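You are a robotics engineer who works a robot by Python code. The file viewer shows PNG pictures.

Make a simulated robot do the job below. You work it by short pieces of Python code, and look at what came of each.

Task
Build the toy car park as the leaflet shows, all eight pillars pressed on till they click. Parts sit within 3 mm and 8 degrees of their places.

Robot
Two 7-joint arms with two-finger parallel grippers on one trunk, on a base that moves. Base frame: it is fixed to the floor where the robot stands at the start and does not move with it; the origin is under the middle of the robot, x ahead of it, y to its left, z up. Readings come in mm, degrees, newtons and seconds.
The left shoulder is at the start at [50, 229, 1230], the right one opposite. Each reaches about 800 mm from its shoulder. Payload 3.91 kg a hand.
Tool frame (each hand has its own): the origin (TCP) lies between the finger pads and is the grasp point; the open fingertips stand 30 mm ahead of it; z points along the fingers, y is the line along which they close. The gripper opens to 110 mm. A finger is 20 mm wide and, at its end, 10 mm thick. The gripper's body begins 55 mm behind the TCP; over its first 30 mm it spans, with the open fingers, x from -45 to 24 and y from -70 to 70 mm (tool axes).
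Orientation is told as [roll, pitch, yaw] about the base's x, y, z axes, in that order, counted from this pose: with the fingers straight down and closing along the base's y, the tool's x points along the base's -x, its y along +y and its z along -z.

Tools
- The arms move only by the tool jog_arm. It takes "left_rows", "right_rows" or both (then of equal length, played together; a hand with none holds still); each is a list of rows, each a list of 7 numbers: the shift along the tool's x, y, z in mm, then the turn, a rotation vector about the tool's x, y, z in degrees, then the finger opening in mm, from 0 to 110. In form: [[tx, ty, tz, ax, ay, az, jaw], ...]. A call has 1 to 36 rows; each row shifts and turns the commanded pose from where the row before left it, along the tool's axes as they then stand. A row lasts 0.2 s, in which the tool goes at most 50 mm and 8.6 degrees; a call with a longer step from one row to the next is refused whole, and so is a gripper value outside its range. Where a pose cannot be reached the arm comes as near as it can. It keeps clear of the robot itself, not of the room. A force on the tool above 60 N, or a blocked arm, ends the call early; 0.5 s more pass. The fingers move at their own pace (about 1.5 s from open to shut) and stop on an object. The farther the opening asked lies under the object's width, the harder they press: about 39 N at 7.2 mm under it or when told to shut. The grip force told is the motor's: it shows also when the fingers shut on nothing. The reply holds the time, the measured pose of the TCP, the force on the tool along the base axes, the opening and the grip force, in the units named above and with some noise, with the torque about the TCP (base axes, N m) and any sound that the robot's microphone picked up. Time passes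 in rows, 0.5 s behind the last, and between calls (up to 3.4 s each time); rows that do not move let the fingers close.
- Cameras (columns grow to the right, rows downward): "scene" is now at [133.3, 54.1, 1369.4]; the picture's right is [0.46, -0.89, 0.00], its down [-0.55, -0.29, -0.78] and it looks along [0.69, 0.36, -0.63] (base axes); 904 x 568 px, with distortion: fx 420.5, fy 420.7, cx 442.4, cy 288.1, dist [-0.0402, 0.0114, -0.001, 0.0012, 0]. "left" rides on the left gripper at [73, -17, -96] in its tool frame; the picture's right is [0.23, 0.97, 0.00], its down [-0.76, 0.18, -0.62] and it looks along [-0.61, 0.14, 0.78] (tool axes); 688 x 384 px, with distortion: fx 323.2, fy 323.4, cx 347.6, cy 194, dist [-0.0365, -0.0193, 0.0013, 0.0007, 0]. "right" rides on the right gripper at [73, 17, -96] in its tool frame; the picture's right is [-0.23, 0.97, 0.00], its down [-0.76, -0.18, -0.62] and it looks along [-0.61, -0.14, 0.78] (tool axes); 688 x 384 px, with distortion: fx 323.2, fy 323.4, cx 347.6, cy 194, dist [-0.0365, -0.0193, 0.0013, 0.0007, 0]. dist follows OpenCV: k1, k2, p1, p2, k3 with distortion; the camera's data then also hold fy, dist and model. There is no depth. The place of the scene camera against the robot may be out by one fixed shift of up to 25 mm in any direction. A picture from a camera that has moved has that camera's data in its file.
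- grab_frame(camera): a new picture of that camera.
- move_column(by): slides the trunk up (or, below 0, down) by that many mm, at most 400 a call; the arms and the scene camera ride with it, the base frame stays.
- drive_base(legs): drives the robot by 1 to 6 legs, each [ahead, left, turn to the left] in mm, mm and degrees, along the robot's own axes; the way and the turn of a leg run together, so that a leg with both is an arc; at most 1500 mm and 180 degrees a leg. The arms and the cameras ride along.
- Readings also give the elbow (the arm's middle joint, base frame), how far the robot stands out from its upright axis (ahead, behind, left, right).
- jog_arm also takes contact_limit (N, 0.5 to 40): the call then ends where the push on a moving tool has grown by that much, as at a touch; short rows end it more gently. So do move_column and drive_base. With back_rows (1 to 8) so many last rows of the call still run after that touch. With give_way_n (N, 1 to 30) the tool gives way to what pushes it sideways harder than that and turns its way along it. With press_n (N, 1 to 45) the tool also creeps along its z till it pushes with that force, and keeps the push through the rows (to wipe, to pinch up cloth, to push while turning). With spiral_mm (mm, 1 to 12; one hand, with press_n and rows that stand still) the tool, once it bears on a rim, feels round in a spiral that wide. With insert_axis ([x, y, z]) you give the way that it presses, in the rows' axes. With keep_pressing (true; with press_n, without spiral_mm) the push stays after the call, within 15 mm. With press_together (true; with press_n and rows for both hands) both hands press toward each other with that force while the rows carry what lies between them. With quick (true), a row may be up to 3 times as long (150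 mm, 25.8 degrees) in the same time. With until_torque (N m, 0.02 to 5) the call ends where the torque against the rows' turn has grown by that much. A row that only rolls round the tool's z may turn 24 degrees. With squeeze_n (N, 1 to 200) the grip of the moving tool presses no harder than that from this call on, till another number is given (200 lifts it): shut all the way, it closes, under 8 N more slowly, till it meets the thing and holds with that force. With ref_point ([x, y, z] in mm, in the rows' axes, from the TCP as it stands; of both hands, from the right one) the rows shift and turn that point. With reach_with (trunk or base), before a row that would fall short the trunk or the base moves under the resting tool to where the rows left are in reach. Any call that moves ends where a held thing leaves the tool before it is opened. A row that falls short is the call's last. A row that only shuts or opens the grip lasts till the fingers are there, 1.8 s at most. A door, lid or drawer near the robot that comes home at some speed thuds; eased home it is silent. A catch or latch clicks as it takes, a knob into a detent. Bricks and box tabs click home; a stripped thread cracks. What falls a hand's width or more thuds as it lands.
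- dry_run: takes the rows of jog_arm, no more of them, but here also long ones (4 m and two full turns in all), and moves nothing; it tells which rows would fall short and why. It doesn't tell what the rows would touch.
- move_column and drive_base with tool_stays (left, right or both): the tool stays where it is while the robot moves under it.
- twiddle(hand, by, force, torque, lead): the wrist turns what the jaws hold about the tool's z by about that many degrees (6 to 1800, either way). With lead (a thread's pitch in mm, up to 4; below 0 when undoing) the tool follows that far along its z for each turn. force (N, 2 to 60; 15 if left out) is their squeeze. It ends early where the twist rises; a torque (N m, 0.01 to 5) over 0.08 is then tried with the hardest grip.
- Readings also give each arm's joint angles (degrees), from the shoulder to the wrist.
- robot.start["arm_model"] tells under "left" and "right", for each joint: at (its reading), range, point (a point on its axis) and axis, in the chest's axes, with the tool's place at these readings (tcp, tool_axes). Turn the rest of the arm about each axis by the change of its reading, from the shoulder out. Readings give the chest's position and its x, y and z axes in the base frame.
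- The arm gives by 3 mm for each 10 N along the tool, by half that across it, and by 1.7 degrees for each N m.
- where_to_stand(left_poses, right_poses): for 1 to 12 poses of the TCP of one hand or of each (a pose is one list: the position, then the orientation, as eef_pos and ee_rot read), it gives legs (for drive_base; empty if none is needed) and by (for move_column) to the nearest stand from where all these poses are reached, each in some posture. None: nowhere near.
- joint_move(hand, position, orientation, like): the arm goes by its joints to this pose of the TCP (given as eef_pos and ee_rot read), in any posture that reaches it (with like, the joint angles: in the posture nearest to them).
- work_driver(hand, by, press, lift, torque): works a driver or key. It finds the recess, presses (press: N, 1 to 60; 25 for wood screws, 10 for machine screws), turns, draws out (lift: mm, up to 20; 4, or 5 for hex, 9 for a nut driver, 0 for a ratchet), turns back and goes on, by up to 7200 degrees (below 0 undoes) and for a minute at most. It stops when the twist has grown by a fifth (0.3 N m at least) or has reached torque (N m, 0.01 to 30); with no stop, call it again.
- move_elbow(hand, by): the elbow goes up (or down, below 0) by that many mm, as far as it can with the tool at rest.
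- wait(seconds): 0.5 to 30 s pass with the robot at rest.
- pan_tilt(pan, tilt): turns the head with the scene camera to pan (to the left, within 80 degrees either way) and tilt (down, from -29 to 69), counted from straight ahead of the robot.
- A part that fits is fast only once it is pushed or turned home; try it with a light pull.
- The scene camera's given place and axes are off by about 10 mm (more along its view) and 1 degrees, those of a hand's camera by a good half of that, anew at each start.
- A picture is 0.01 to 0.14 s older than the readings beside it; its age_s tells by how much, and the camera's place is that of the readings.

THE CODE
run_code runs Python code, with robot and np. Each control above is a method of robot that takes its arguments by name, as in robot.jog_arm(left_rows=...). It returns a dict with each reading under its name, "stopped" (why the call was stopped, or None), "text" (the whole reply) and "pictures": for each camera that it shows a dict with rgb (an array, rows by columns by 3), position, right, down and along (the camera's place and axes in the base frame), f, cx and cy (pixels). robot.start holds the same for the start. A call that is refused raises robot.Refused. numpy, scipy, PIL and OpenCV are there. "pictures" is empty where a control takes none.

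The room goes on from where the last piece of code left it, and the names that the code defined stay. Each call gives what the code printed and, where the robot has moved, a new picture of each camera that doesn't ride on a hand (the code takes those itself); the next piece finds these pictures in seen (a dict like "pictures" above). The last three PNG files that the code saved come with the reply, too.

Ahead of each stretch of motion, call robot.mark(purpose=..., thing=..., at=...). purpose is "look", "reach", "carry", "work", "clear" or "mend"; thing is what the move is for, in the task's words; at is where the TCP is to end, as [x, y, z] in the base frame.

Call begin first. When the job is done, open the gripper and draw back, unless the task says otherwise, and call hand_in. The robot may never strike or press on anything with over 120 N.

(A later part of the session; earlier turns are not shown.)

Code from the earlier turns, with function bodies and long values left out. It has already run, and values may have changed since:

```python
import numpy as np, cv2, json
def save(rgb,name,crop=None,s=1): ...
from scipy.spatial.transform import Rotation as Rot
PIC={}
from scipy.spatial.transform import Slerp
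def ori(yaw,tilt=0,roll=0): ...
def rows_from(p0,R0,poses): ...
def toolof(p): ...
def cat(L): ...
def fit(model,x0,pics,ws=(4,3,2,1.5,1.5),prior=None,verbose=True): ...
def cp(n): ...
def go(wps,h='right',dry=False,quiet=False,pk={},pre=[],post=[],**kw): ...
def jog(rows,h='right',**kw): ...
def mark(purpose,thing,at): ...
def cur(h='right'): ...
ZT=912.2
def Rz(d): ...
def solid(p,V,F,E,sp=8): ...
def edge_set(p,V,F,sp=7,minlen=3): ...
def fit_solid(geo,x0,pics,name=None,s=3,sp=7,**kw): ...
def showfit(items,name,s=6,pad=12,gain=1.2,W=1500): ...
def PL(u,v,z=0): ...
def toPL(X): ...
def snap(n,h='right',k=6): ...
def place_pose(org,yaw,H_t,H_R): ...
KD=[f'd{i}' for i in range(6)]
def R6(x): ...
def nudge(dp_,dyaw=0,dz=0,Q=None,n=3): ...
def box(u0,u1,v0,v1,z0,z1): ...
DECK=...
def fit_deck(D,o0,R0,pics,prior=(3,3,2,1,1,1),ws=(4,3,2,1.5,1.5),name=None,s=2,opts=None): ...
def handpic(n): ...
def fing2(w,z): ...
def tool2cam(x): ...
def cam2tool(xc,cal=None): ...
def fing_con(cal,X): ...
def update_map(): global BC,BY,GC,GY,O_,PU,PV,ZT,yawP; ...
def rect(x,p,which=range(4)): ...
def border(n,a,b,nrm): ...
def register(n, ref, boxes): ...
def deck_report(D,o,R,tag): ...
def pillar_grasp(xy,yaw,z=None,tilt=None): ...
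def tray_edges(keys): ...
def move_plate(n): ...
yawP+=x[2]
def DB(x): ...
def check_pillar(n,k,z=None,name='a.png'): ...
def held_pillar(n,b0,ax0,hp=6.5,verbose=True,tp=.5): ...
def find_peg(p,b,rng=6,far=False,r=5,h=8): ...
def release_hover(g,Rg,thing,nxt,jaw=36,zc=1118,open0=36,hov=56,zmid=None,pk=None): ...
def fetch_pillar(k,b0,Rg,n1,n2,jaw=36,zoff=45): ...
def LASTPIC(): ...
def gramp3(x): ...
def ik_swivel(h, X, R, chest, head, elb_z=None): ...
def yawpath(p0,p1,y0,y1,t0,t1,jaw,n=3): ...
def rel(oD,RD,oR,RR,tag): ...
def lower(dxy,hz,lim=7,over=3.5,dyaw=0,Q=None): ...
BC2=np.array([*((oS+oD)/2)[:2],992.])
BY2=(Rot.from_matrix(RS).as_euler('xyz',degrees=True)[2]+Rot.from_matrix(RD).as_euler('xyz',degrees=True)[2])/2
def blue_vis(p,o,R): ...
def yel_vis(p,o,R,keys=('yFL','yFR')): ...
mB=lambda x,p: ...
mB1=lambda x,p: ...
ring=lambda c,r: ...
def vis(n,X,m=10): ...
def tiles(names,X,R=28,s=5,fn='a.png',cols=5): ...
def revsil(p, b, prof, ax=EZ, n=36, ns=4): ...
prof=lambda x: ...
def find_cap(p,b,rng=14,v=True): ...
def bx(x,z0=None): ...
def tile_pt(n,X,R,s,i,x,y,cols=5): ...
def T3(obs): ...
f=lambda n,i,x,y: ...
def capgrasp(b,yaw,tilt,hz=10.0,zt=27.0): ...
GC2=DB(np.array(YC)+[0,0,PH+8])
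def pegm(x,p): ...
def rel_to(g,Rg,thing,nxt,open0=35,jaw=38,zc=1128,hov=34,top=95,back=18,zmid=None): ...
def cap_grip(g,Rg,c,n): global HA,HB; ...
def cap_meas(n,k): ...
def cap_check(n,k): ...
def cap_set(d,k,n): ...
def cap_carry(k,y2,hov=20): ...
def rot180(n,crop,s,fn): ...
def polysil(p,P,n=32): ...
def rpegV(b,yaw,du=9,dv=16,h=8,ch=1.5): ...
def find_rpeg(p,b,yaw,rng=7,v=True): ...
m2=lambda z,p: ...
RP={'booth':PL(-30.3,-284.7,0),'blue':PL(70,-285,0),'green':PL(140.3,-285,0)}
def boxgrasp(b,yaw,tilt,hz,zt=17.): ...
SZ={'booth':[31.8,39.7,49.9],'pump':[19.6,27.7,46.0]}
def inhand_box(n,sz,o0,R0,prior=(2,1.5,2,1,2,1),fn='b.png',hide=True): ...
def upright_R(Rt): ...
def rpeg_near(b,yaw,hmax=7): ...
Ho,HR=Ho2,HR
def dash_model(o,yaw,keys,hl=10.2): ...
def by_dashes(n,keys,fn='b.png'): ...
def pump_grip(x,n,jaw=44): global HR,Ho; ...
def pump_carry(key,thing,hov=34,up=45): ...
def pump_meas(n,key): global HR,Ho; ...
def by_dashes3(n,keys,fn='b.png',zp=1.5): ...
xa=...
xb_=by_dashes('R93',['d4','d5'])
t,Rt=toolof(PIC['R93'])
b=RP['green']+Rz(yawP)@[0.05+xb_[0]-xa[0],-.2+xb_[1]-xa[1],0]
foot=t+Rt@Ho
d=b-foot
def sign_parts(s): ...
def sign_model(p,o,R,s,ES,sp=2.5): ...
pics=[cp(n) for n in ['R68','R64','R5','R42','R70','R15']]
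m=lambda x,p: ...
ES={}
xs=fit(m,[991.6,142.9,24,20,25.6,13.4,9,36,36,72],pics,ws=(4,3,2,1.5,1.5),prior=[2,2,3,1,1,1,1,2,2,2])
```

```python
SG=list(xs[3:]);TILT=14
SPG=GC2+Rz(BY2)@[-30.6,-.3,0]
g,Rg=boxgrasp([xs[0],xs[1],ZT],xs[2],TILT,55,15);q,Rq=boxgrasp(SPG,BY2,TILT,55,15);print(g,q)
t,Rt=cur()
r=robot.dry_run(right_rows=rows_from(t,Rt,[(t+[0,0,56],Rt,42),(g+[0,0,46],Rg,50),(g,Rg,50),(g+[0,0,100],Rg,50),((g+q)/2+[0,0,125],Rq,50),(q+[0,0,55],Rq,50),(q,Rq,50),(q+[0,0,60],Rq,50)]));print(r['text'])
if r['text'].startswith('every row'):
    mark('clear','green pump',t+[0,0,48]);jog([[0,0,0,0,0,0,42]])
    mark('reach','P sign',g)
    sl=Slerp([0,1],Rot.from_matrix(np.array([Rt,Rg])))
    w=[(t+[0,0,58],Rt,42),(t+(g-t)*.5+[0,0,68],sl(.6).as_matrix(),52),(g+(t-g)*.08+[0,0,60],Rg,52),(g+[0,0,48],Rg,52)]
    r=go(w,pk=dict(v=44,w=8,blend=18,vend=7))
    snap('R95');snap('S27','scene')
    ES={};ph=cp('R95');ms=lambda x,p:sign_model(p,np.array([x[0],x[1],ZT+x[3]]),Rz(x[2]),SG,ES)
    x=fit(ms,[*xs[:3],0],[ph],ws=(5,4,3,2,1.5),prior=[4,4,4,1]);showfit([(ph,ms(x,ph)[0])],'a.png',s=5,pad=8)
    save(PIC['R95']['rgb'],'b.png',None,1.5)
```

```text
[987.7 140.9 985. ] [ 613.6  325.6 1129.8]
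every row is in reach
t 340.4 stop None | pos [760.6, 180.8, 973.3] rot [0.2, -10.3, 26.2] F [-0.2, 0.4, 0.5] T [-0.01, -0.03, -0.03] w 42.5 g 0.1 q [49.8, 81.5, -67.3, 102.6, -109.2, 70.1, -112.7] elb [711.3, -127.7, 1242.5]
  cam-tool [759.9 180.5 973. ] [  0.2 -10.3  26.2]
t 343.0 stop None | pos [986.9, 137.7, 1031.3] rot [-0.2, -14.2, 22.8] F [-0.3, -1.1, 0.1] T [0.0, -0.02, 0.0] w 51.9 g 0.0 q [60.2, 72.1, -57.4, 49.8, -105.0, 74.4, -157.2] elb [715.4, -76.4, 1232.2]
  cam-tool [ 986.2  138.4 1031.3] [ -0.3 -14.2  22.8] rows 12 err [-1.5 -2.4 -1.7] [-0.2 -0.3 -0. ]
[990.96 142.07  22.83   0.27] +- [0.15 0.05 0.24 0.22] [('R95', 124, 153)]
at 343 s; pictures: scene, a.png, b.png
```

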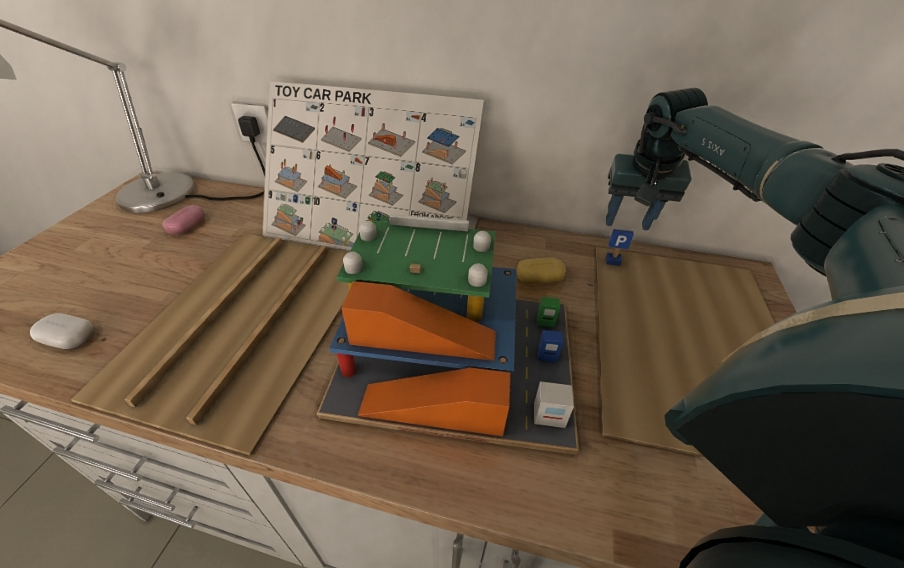

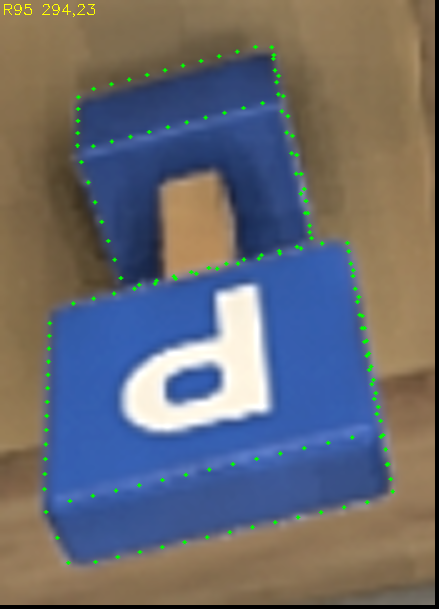

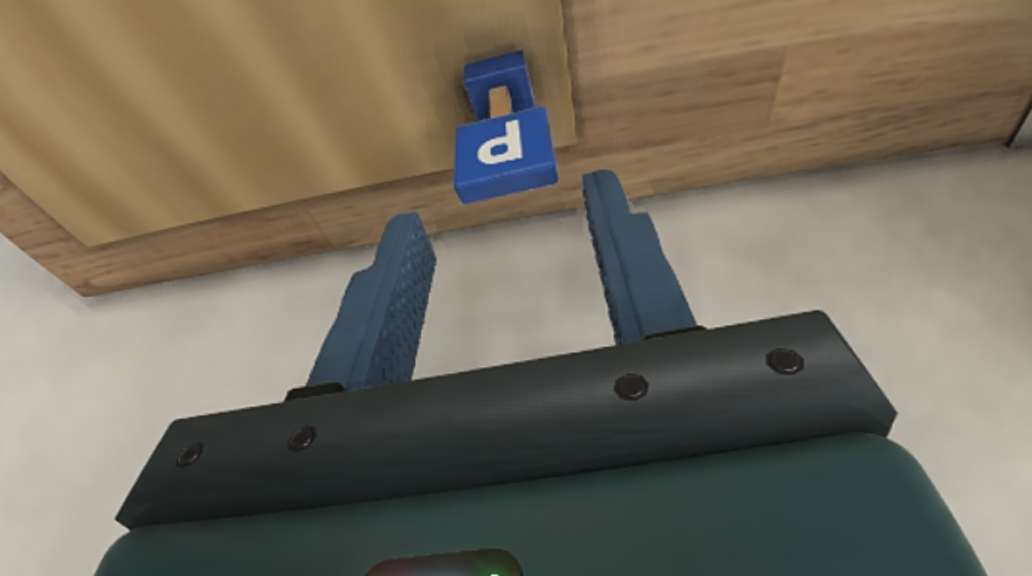

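```python
g,Rg=boxgrasp([x[0],x[1],ZT],x[2],TILT,55,15)
r=go([(g,Rg,52)],pk=dict(v=18,acc=7,vend=4),post=[0]);snap('R96')
def inhand_sign(n,o0,R0,prior,fn='a.png'):
    hp=handpic(n);ES={};RR=lambda x:R0@Rot.from_rotvec(np.radians(x[3:])).as_matrix()
    m=lambda x,p:sign_model(p,o0+R0@x[:3],RR(x),SG,ES,sp=2)
    x=fit(m,np.zeros(6),[hp],ws=(4,3,2,1.5),prior=list(prior));showfit([(hp,m(x,hp)[0])],fn,s=5,pad=10);return o0+R0@x[:3],RR(x)
t,Rt=toolof(PIC['R96']);o0=Rt.T@(np.array([x[0],x[1],ZT])-t);R0=upright_R(Rt);o0[1]=-.3
Ho,HR=inhand_sign('R96',o0,R0,(2,.7,.5,.3,.5,.7));print(o0,Ho,np.degrees(Rot.from_matrix(R0.T@HR).as_rotvec()))
```

```text
t 345.2 stop None | pos [987.6, 141.4, 984.1] rot [0.2, -14.2, 22.7] F [-0.3, 0.2, 0.2] T [-0.05, -0.02, -0.02] w 35.2 g 39.4 q [55.9, 68.8, -57.9, 44.8, -103.1, 68.2, -158.9] elb [713.8, -60.2, 1215.7]
  cam-tool [987.7 141.5 984.5] [  0.2 -14.2  22.7] rows 7 err [ 0.   0.8 -0.5] [ 0.3 -0.1 -0.1]
[ 1.08  0.09 -0.48 -0.38  0.36 -0.57] +- [0.13 0.06 0.17 0.07 0.13 0.2 ] [('R96', 136, 198)]
[13.8 -0.3 67.8] [12.9 -0.2 68.5] [-0.4  0.4 -0.6]
at 345 s; pictures: scene, a.png
```

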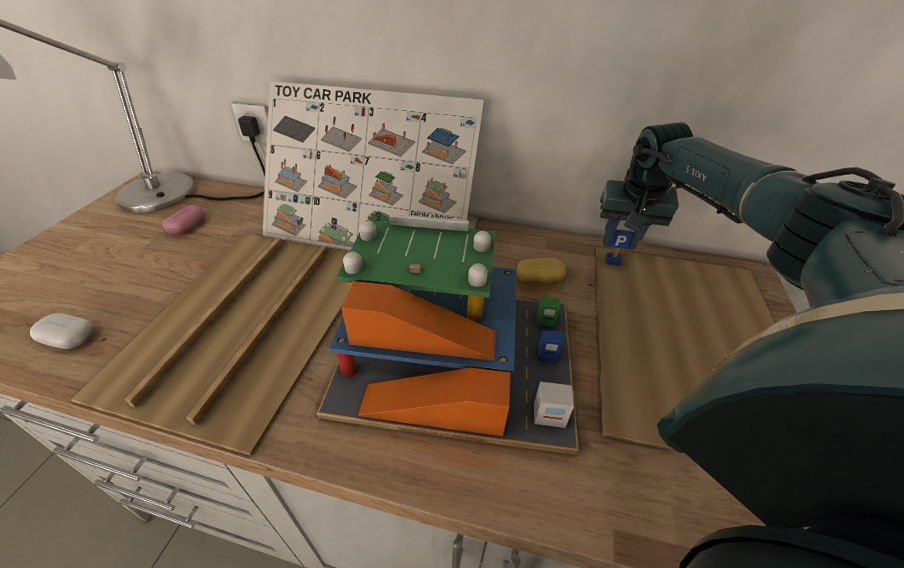

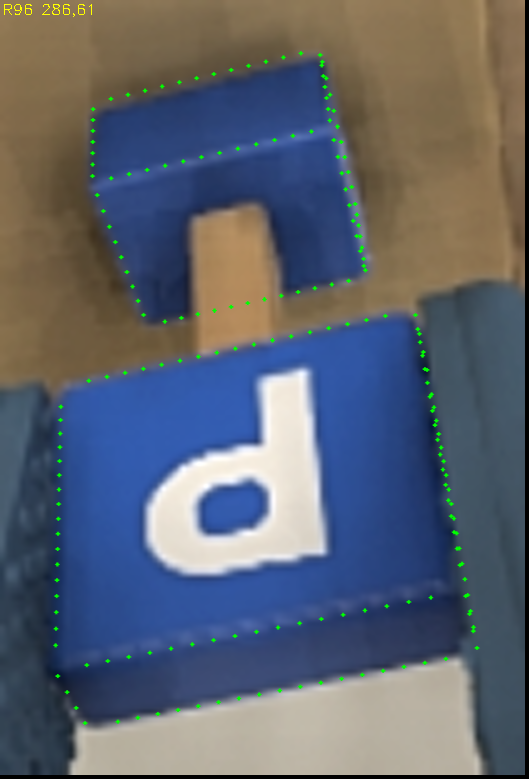

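```python
HR=R0@Rot.from_rotvec(np.radians([-.2,.2,-.3])).as_matrix();Ho=np.array([13.1,-.25,68.2])
q,Rq=place_pose(SPG,BY2,Ho,HR);t,Rt=cur();mark('carry','P sign',q)
sl=Slerp([0,1],Rot.from_matrix(np.array([Rt,Rq])));d=t-q;d[2]=0;L=np.linalg.norm(d);d/=L
w=[(t+[0,0,85]-d*12,Rt,0),(np.array([*(q+d*L*.55)[:2],1182]),sl(.6).as_matrix(),0),(q+d*32+[0,0,50],Rq,0),(q+[0,0,32],Rq,0)]
rr=go(w,dry=True,pk=dict(v=44,blend=34,vend=6))
if rr['text'].startswith('every row'):
    r=go(w,pk=dict(v=44,blend=34,vend=6));snap('R97');snap('S28','scene')
    ph=cp('R97');t,Rt=toolof(PIC['R97'])
    oG,RG=fit_deck(DECK['green'],GC2,Rz(BY2),[ph],opts=dict(lines=True,holes=False,out=True),prior=(3,3,2,.1,.1,1),name='c.png')
    b,it=find_rpeg(ph,oG+RG@[-30.6,-.3,0],BY2,rng=3);print('peg in deck',RG.T@(b-oG),'vs map',Rz(-BY2)@(b-SPG));pegD=RG.T@(b-oG)
    Ho2,HR2=inhand_sign('R97',Ho,HR,(1,.5,.4,.3,.5,.7),fn='d.png');print(Ho2)
    showfit([it],'a.png',s=12,pad=12);save(PIC['R97']['rgb'],'b.png',None,1.6)
    print('need',Rz(-BY2)@(b-(t+Rt@Ho2)),Rot.from_matrix(RG.T@Rt@HR2).as_euler('xyz',degrees=True))
```

```text
17 every row is in reach
t 349.1 stop None | pos [612.7, 326.2, 1161.7] rot [0.0, -14.3, 26.2] F [0.0, 0.2, 0.3] T [-0.01, 0.0, 0.01] w 35.2 g 38.9 q [85.6, 51.7, -71.8, 102.6, -104.2, 105.5, -90.4] elb [694.2, 44.3, 1266.0]
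  cam-tool [ 613.3  326.6 1161.5] [ -0.  -14.3  26.3] rows 17 err [ 0.3  1.3 -0. ] [-0.2  0.  -0.4]
[-0.42  0.33 -0.24 -0.01  0.1   0.08] +- [0.07 0.06 0.1  0.07 0.08 0.06] [('R97', 140, 318)]
[615.71 327.21] +- [0.07 0.08] [('R97', 31, 32)]
peg in deck [-31.2  -0.1  -0. ] vs map [-1.   0.5 -0.2]
[ 1.43 -0.18 -0.74 -0.45 -0.34 -0.61] +- [0.11 0.06 0.16 0.07 0.12 0.22] [('R97', 141, 198)]
[11.9 -0.4 69.3]
need [ -3.1  -0.  -31.4] [-0.6 -0.3 -1.1]
at 349 s; pictures: scene, d.png, a.png, b.png
```

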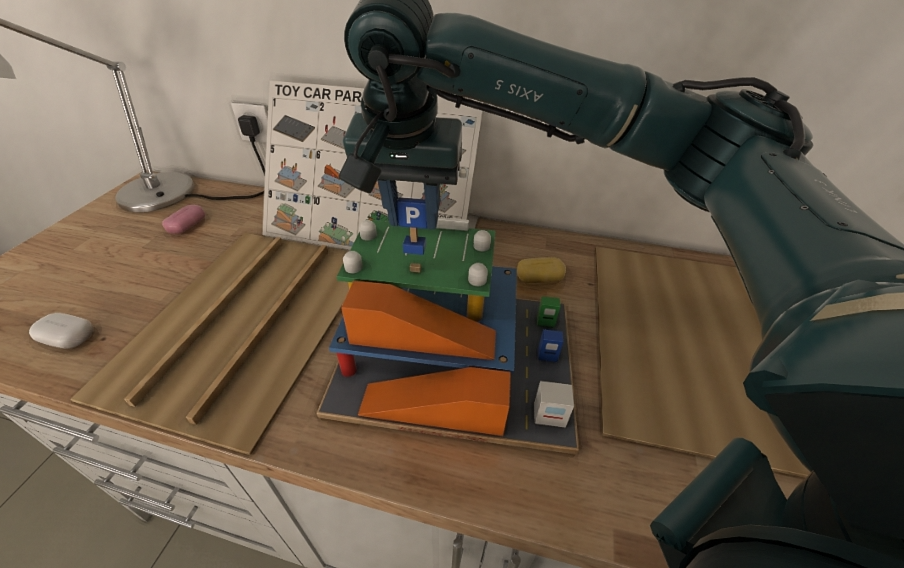

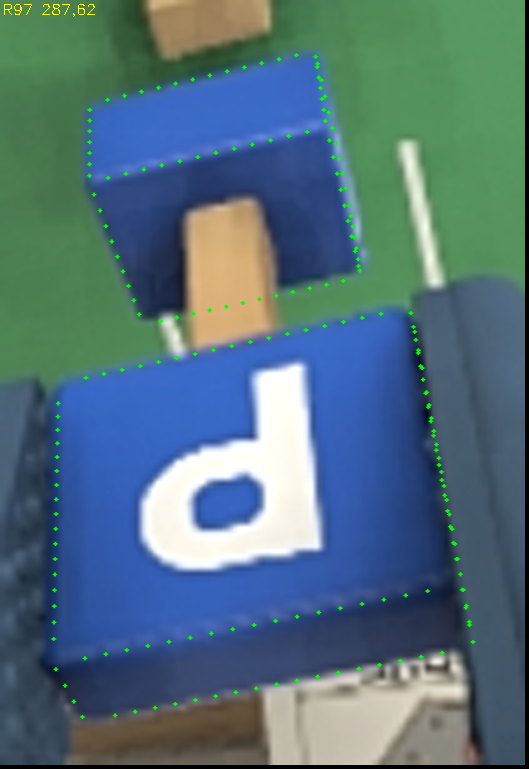

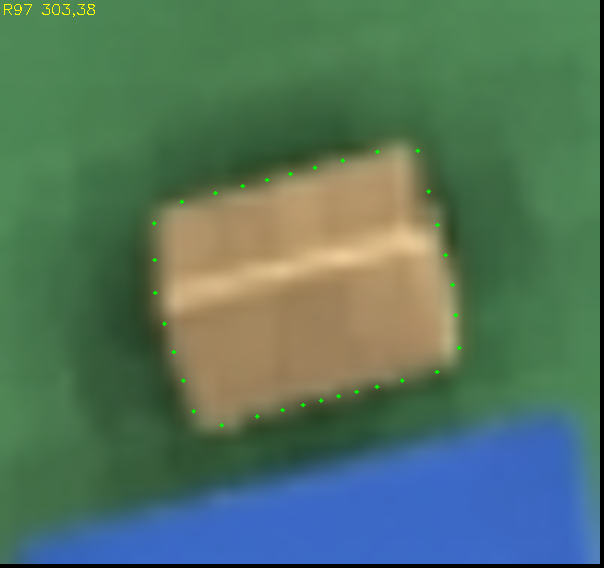

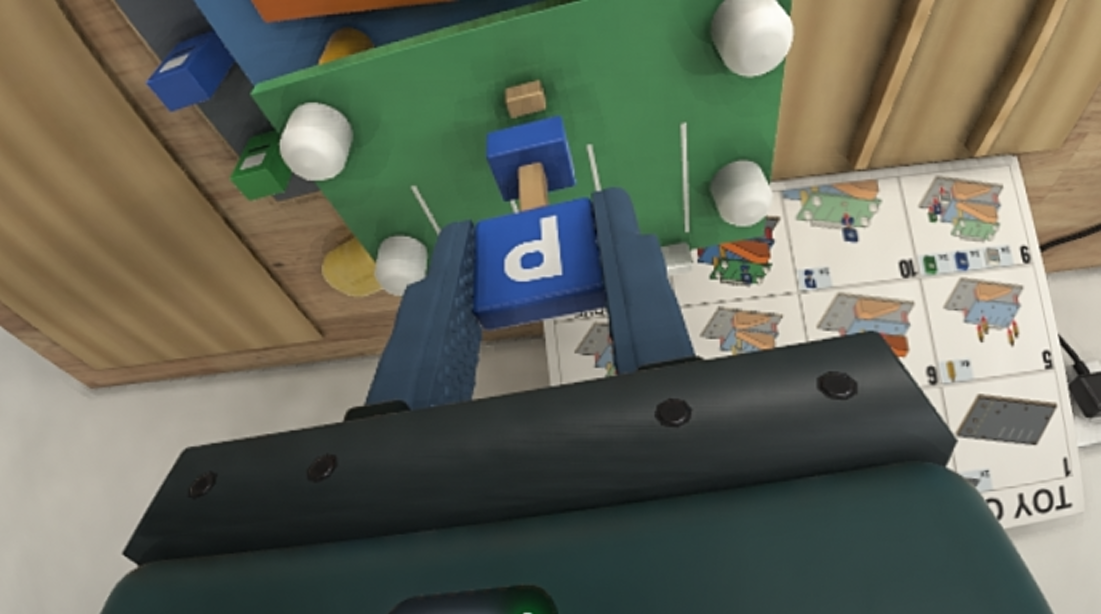

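```python
Ho=np.array([12.35,-.35,68.5]);HR=HR@Rot.from_rotvec(np.radians([-.2,-.1,-.4])).as_matrix()
d=b-(t+Rt@Ho);print(Rz(-BY2)@d);t,Rt=cur();mark('work','P sign',t+d)
r=nudge(d[:2],.7,-d[2]-13.2,n=4)
snap('R98');ph=cp('R98');t,Rt=toolof(PIC['R98'])
oG,RG=fit_deck(DECK['green'],GC2,Rz(BY2),[ph],opts=dict(lines=True,holes=False,out=True),prior=(3,3,2,.1,.1,1))
b=oG+RG@pegD
m=lambda x,p:rpeg_near(b+Rz(BY2)@[x[0],x[1],0],BY2,3)
xx=fit(m,[0,0],[ph],ws=(2,1.5),prior=[1,1]);showfit([(ph,m(xx,ph)[0])],'a.png',s=10,pad=20)
d=b+Rz(BY2)@[xx[0]*.5,xx[1]*.5,0]-(t+Rt@Ho);print('need',Rz(-BY2)@d,Rot.from_matrix(RG.T@Rt@HR).as_euler('xyz',degrees=True))
if np.linalg.norm(d[:2])<2:
    r,rem=lower(d[:2]*.85,-d[2],lim=6,over=3.5);print(rem)
    snap('R99');save(PIC['R99']['rgb'],'c.png',(220,0,480,260),3)
```

```text
[ -2.5  -0.1 -32. ]
t 350.2 stop None | pos [610.0, 325.0, 1142.4] rot [0.0, -14.3, 27.1] F [-0.4, 0.2, -0.3] T [0.03, -0.01, -0.02] w 35.2 g 39.0 q [83.6, 52.3, -72.5, 104.0, -105.5, 103.4, -90.2] elb [696.6, 36.8, 1261.1]
  cam-tool [ 610.8  325.6 1142.2] [ -0.  -14.3  27.2]
[ 0.46  0.69 -1.35  0.05  0.16  0.11] +- [0.07 0.07 0.09 0.07 0.06 0.06] [('R98', 144, 318)]
[0.03 0.08] +- [0.07 0.07] [('R98', 26, 26)]
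need [  1.   -0.1 -13.8] [-0.5 -0.2  0. ]
t 352.4 stop stopped in row 7 (right hand): the force on the tool changed by as much as was asked; the commanded pose now lies on the row's line, as far along as the tool got | pos [611.3, 324.5, 1128.4] rot [0.0, -14.3, 27.1] F [-0.4, -1.2, 0.3] T [-0.02, 0.02, -0.01] w 35.2 g 39.0 q [82.1, 52.5, -73.2, 104.1, -106.7, 101.7, -90.1] elb [699.9, 39.2, 1255.2]
  cam-tool [ 611.6  324.2 1129.2] [ -0.1 -14.3  27.2]
   ["stopped in row 7 (right hand): the force on the tool changed by as much as was asked; the commanded pose now lies on the row's line, as far along as the tool got"]
went down 13.027122094352308 of 13.83398761381136
0.8068655194590519
at 352 s; pictures: scene, a.png, c.png
```

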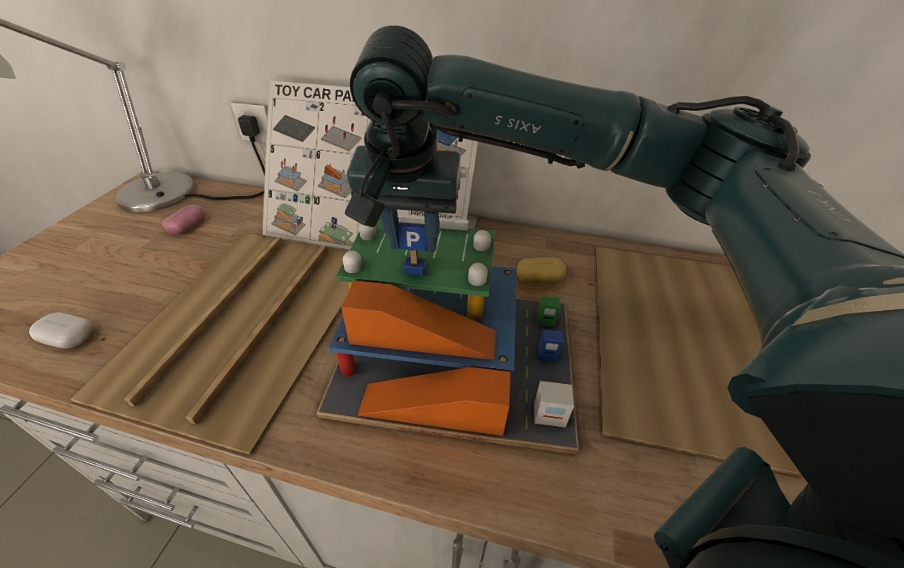

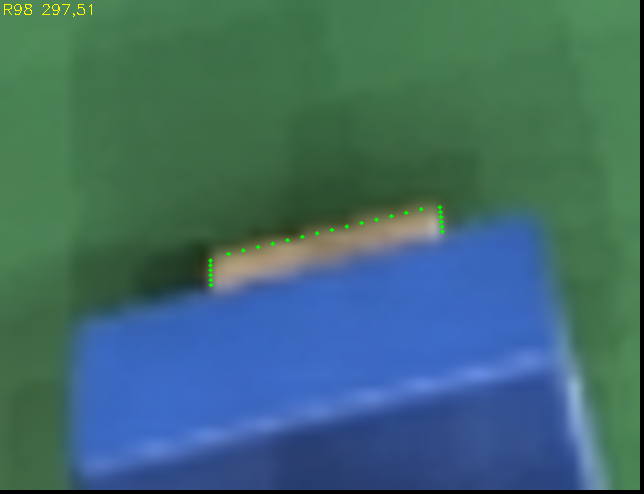

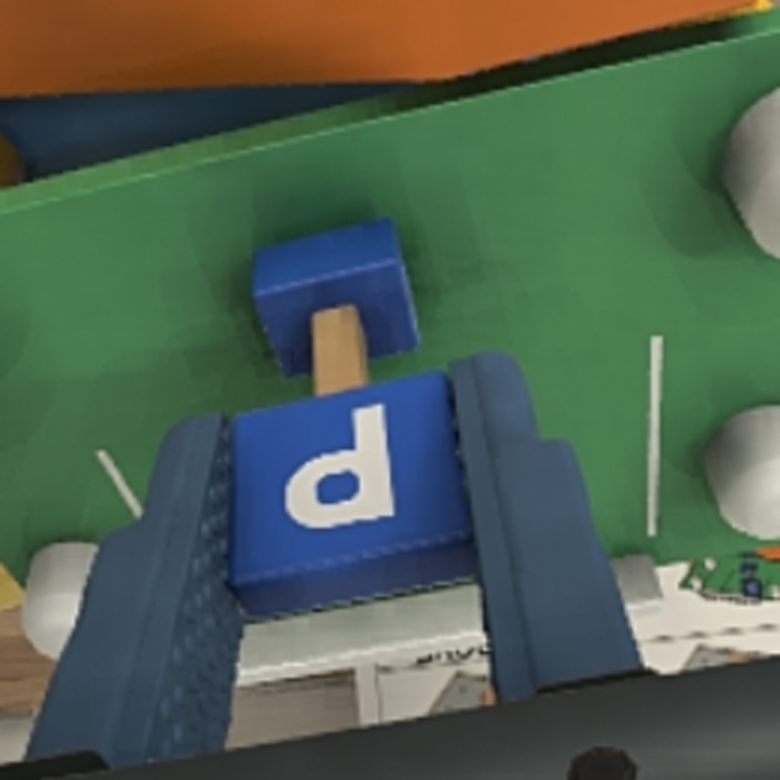

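```python
t,Rt=cur();e=np.array([800,0,1150.]);mark('clear','P sign',e)
w=[(t+[0,0,62],Rt,54),(t+(e-t)*.45+[0,0,52],ori(34,12),54),(e,ori(40,10),54)]
rr=go(w,dry=True,pk=dict(v=40,blend=16,vend=7))
if rr['text'].startswith('every row'):
    jog([[0,0,0,0,0,0,54]]);r=go(w,pk=dict(v=40,blend=16,vend=7))
    snap('R100');snap('S29','scene',k=10)
    save(PIC['S29']['rgb'],'a.png',(300,190,620,470),4.5);save(PIC['R100']['rgb'],'b.png',None,2)
```

```text
15 every row is in reach
t 352.9 stop None | pos [611.2, 324.5, 1128.3] rot [0.0, -14.3, 27.2] F [0.3, -0.2, 0.6] T [-0.02, 0.0, -0.01] w 54.1 g 0.0 q [82.1, 52.6, -73.2, 104.2, -106.7, 101.7, -90.1] elb [699.9, 39.2, 1255.2]
  cam-tool [ 611.5  324.2 1129.1] [ -0.1 -14.3  27.2]
t 356.4 stop None | pos [801.1, 1.4, 1148.4] rot [0.3, -10.0, 40.2] F [0.1, -0.8, 1.0] T [0.03, 0.03, -0.02] w 54.1 g 0.1 q [83.3, 116.9, -76.4, 111.8, -88.1, 86.8, -155.4] elb [631.2, -282.9, 1302.8]
  cam-tool [ 801.3    1.7 1148.3] [  0.3 -10.   40.3] rows 15 err [ 1.3  1.7 -1.7] [0.2 0.2 0.3]
at 356 s; pictures: scene, a.png, b.png
```

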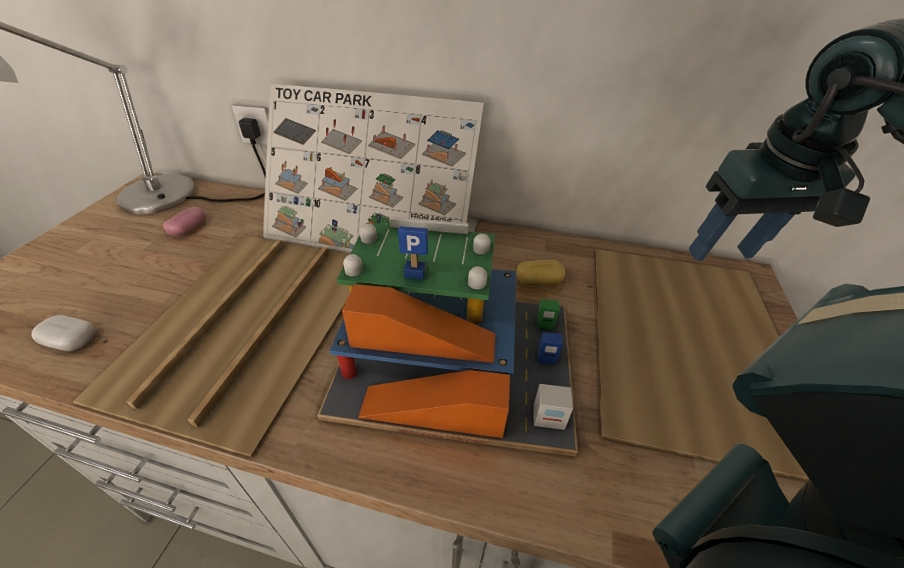

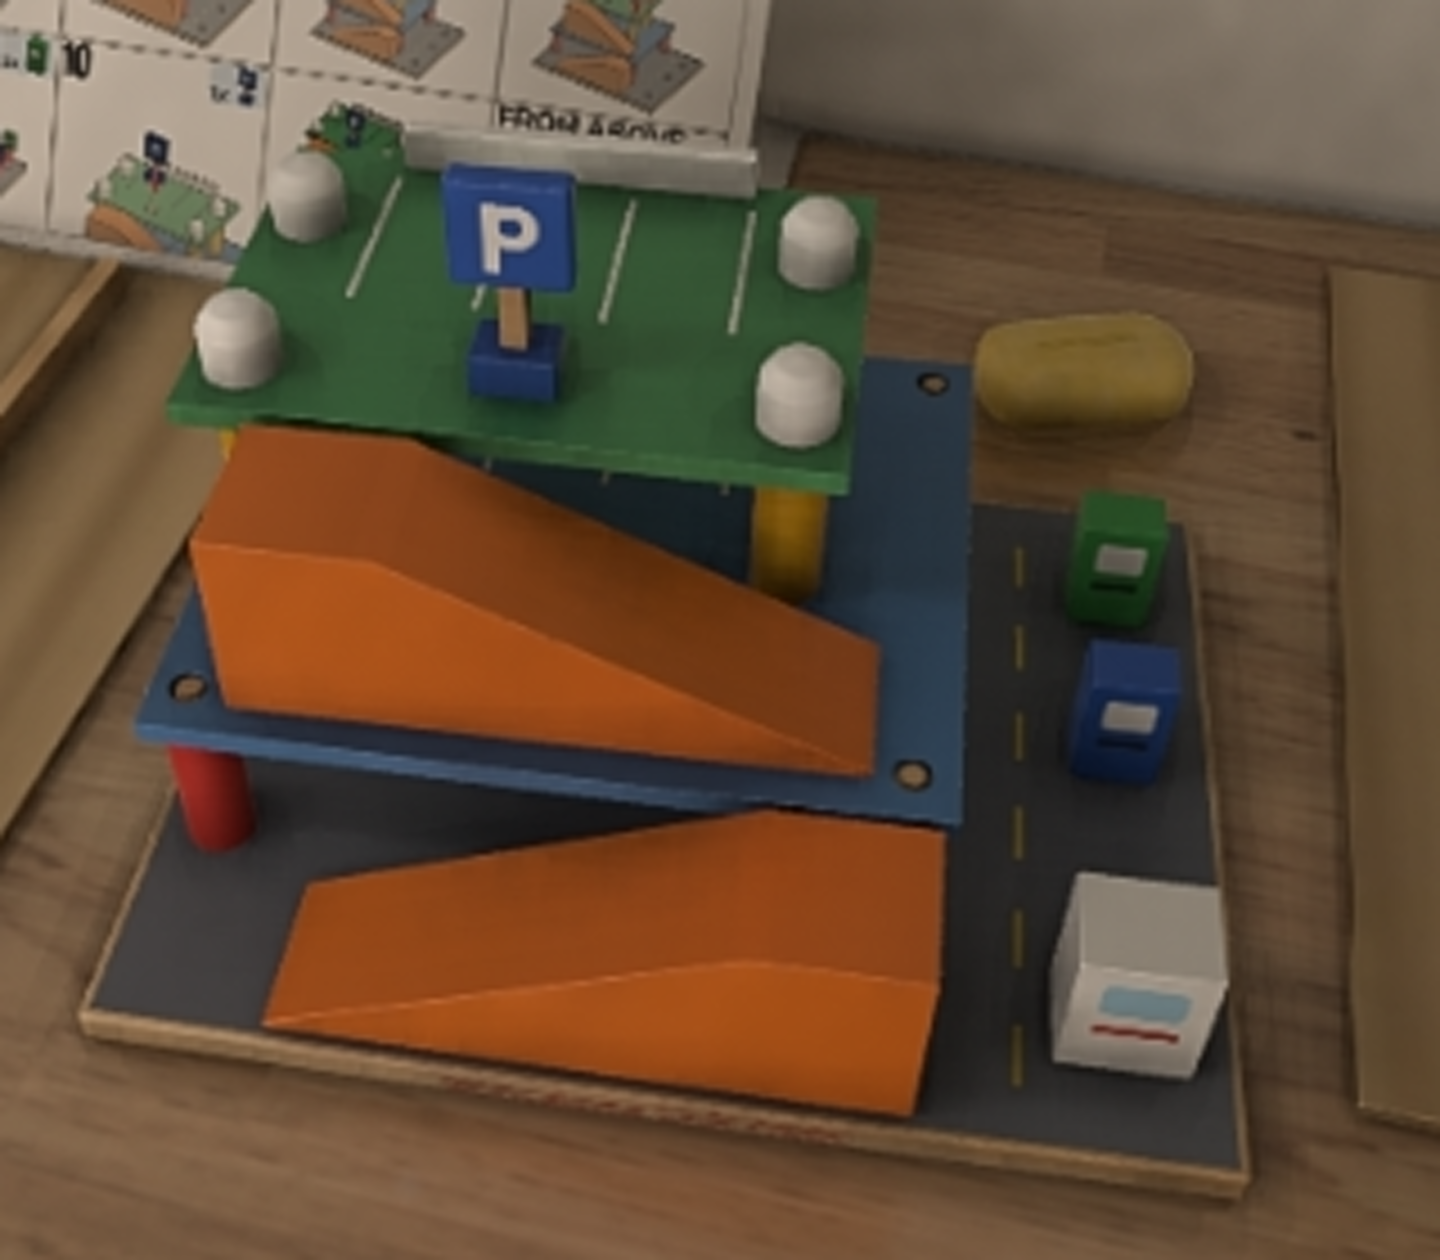

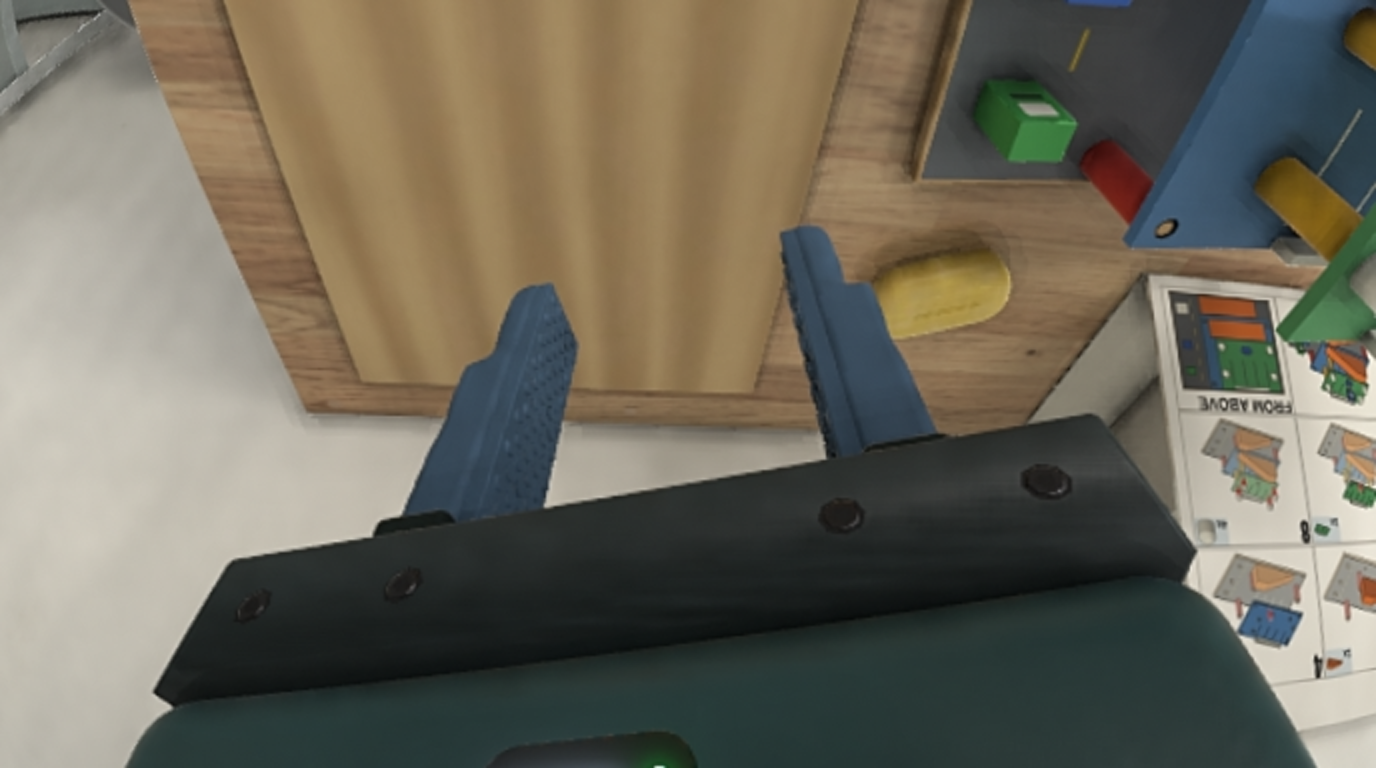

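```python
p=cp('S29');its=[];ZP=PL(0,0,0)[2]
xd=by_dashes('S29',KD,'d.png');off=Rz(yawP)@[xd[0],xd[1],0]
for k,sz in [('booth','booth'),('blue','pump'),('green','pump')]:
    b=RP[k]+off;geo=lambda x:bx([b[0]+x[0],b[1]+x[1],yawP+x[2],*SZ[sz]],ZP)
    x=fit_solid(geo,[0,0,0],[p],None,sp=3,ws=(3,2,1.5),prior=[3,3,5]);print(k,'u,v off',(Rz(-yawP)@[x[0],x[1],0])[:2],'yaw',round(x[2],1))
    V,F=geo(x);its.append((p,solid(p,V,F,edge_set(p,V,F,3))[0]))
xB=fit(mB1,[0,0,0,0],[p],prior=[3,3,.5,1]);oB=BC2+Rz(BY2)@xB[:3]
oG,RG=fit_deck(DECK['green'],GC2,Rz(BY2),[p],opts=dict(lines=True,holes=False),prior=(3,3,.5,.3,.3,1))
print('blue deck',toPL(oB-off),BY2+xB[3]-yawP,'green in blue',Rz(-BY2)@(oG-oB),Rot.from_matrix(Rz(-BY2-xB[3])@RG).as_euler('xyz',degrees=True))
for h in DECK['green']['holes']:
    c,it=find_cap(p,oG+RG@h,3,False);its.append(it);print('cap off',RG.T@(c-oG)-h)
ES={};ms=lambda x,p:sign_model(p,oG+RG@(pegD+[x[0],x[1],0]),RG@Rz(x[2]),SG,ES)
x=fit(ms,[0,0,0],[p],ws=(3,2,1.5),prior=[3,3,4]);its.append((p,ms(x,p)[0]));print('sign off',x)
showfit(its,'a.png',s=7,pad=6)
save(PIC['S4']['rgb'],'b.png',None,1)
# ramps: compare with the picture taken right after the green deck was set
a=PIC['S22']['rgb'].astype(np.float32).mean(2);b_=PIC['S29']['rgb'].astype(np.float32).mean(2)
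for nm,(x0,y0,x1,y1) in dict(plate_front=(315,405,480,450),lower_ramp=(355,372,512,440),upper_ramp=(338,300,500,365),soap=(510,255,572,292),case=(25,310,100,355),pink=(158,203,212,240),lamp=(112,168,198,218),leaflet=(265,85,485,200)).items():
    print(nm,np.round(cv2.phaseCorrelate(a[y0:y1,x0:x1].copy(),b_[y0:y1,x0:x1].copy(),cv2.createHanningWindow((x1-x0,y1-y0),cv2.CV_32F))[0],2).tolist())
```

```text
[-1.12  0.42] +- [0.14 0.06] [('S29', 156, 156)]
[ 0.85  0.65 -0.07] +- [0.12 0.07 0.29] [('S29', 108, 117)]
booth u,v off [1.1 0.2] yaw -0.1
[ 0.58  0.35 -0.2 ] +- [0.21 0.11 0.72] [('S29', 88, 90)]
blue u,v off [0.7 0.1] yaw -0.2
[ 0.23  0.6  -0.97] +- [0.25 0.15 0.92] [('S29', 74, 90)]
green u,v off [0.5 0.4] yaw -1.0
[-1.11  0.6  -0.17 -0.06] +- [0.25 0.11 0.3  0.06] [('S29', 134, 183)]
[-0.9   1.64 -0.19  0.01  0.22  0.01] +- [0.38 0.1  0.3  0.13 0.09 0.12] [('S29', 247, 322)]
blue deck [  86.1 -108.    68.8] 0.1648548475630527 green in blue [20.4 20.  68.2] [0.  0.2 0.1]
cap off [-0.8 -0.1 -0. ]
cap off [-0.4 -0.4 -0. ]
cap off [-0.5 -0.  -0. ]
cap off [0.5 0.1 0. ]
[-1.57  0.21  0.04] +- [0.15 0.09 0.65] [('S29', 117, 153)]
sign off [-1.6  0.2  0. ]
plate_front [0.09, 1.25]
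lower_ramp [-0.4, 1.09]
upper_ramp [-0.11, 0.88]
soap [-0.3, 0.35]
case [1.08, 1.03]
pink [0.21, 0.52]
lamp [0.24, 0.47]
leaflet [0.52, 0.87]
at 356 s; pictures: d.png, a.png, b.png
```

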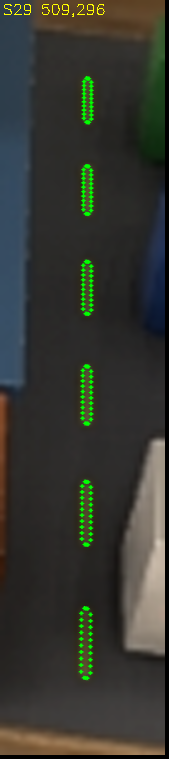

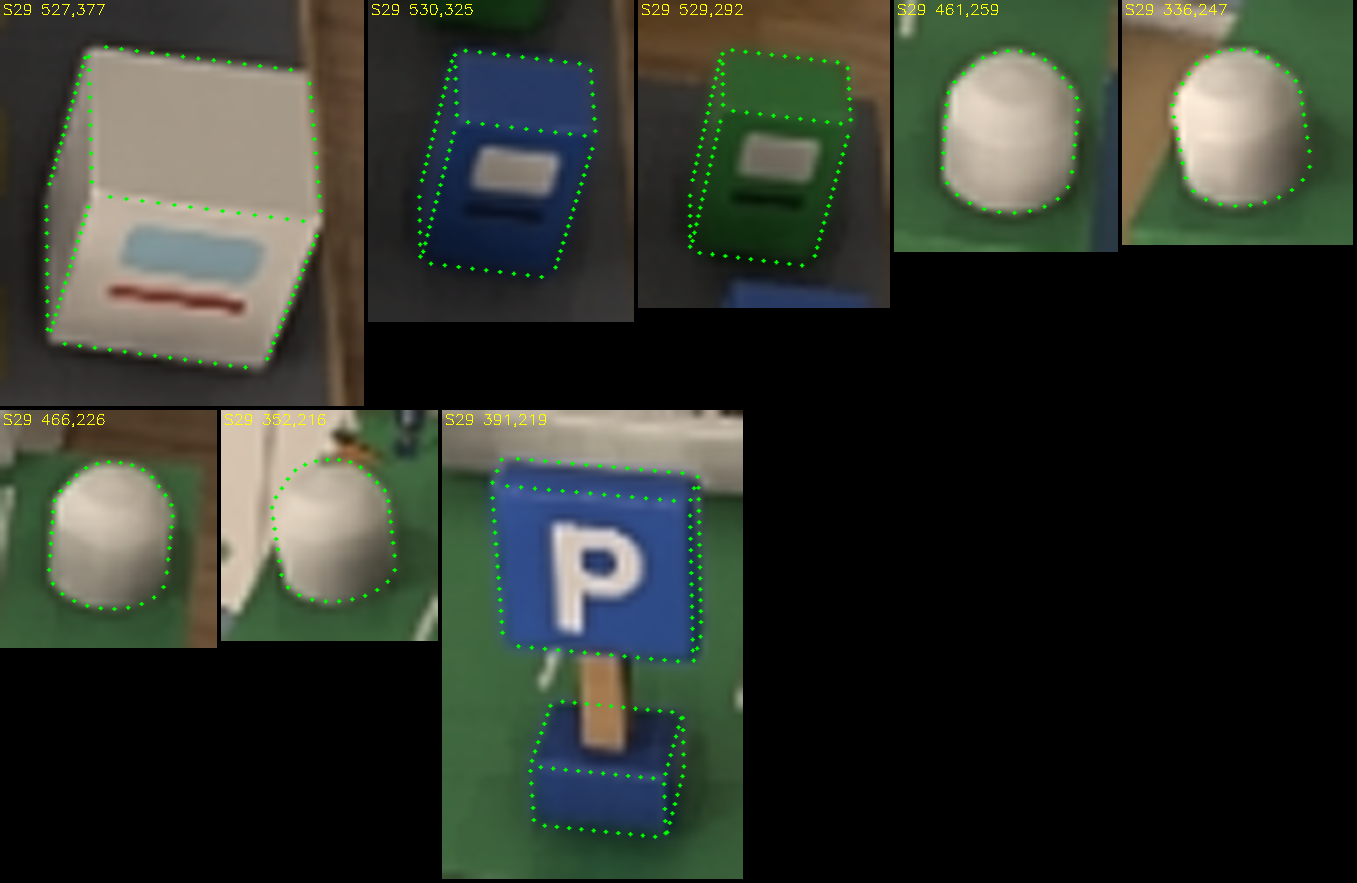

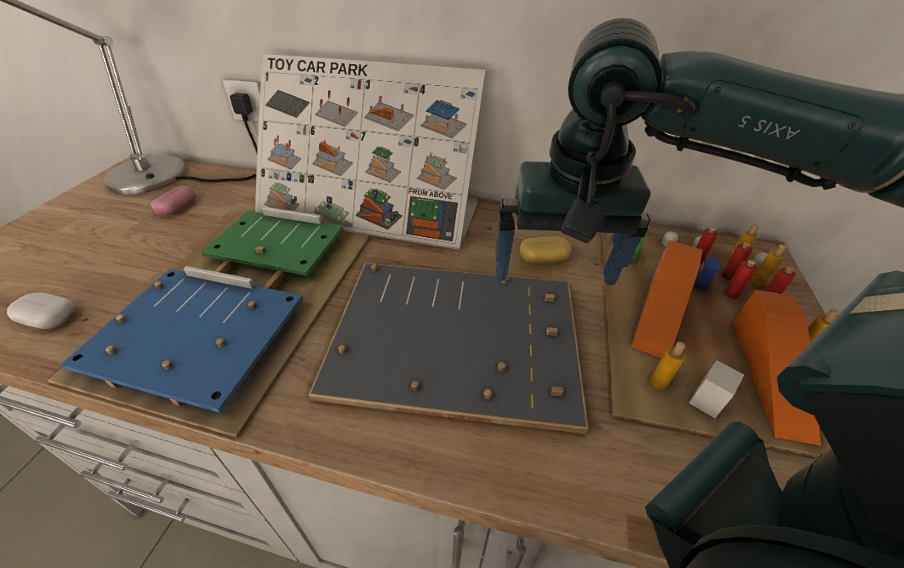

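Request:
hand_in()

```text
Handed in.
```

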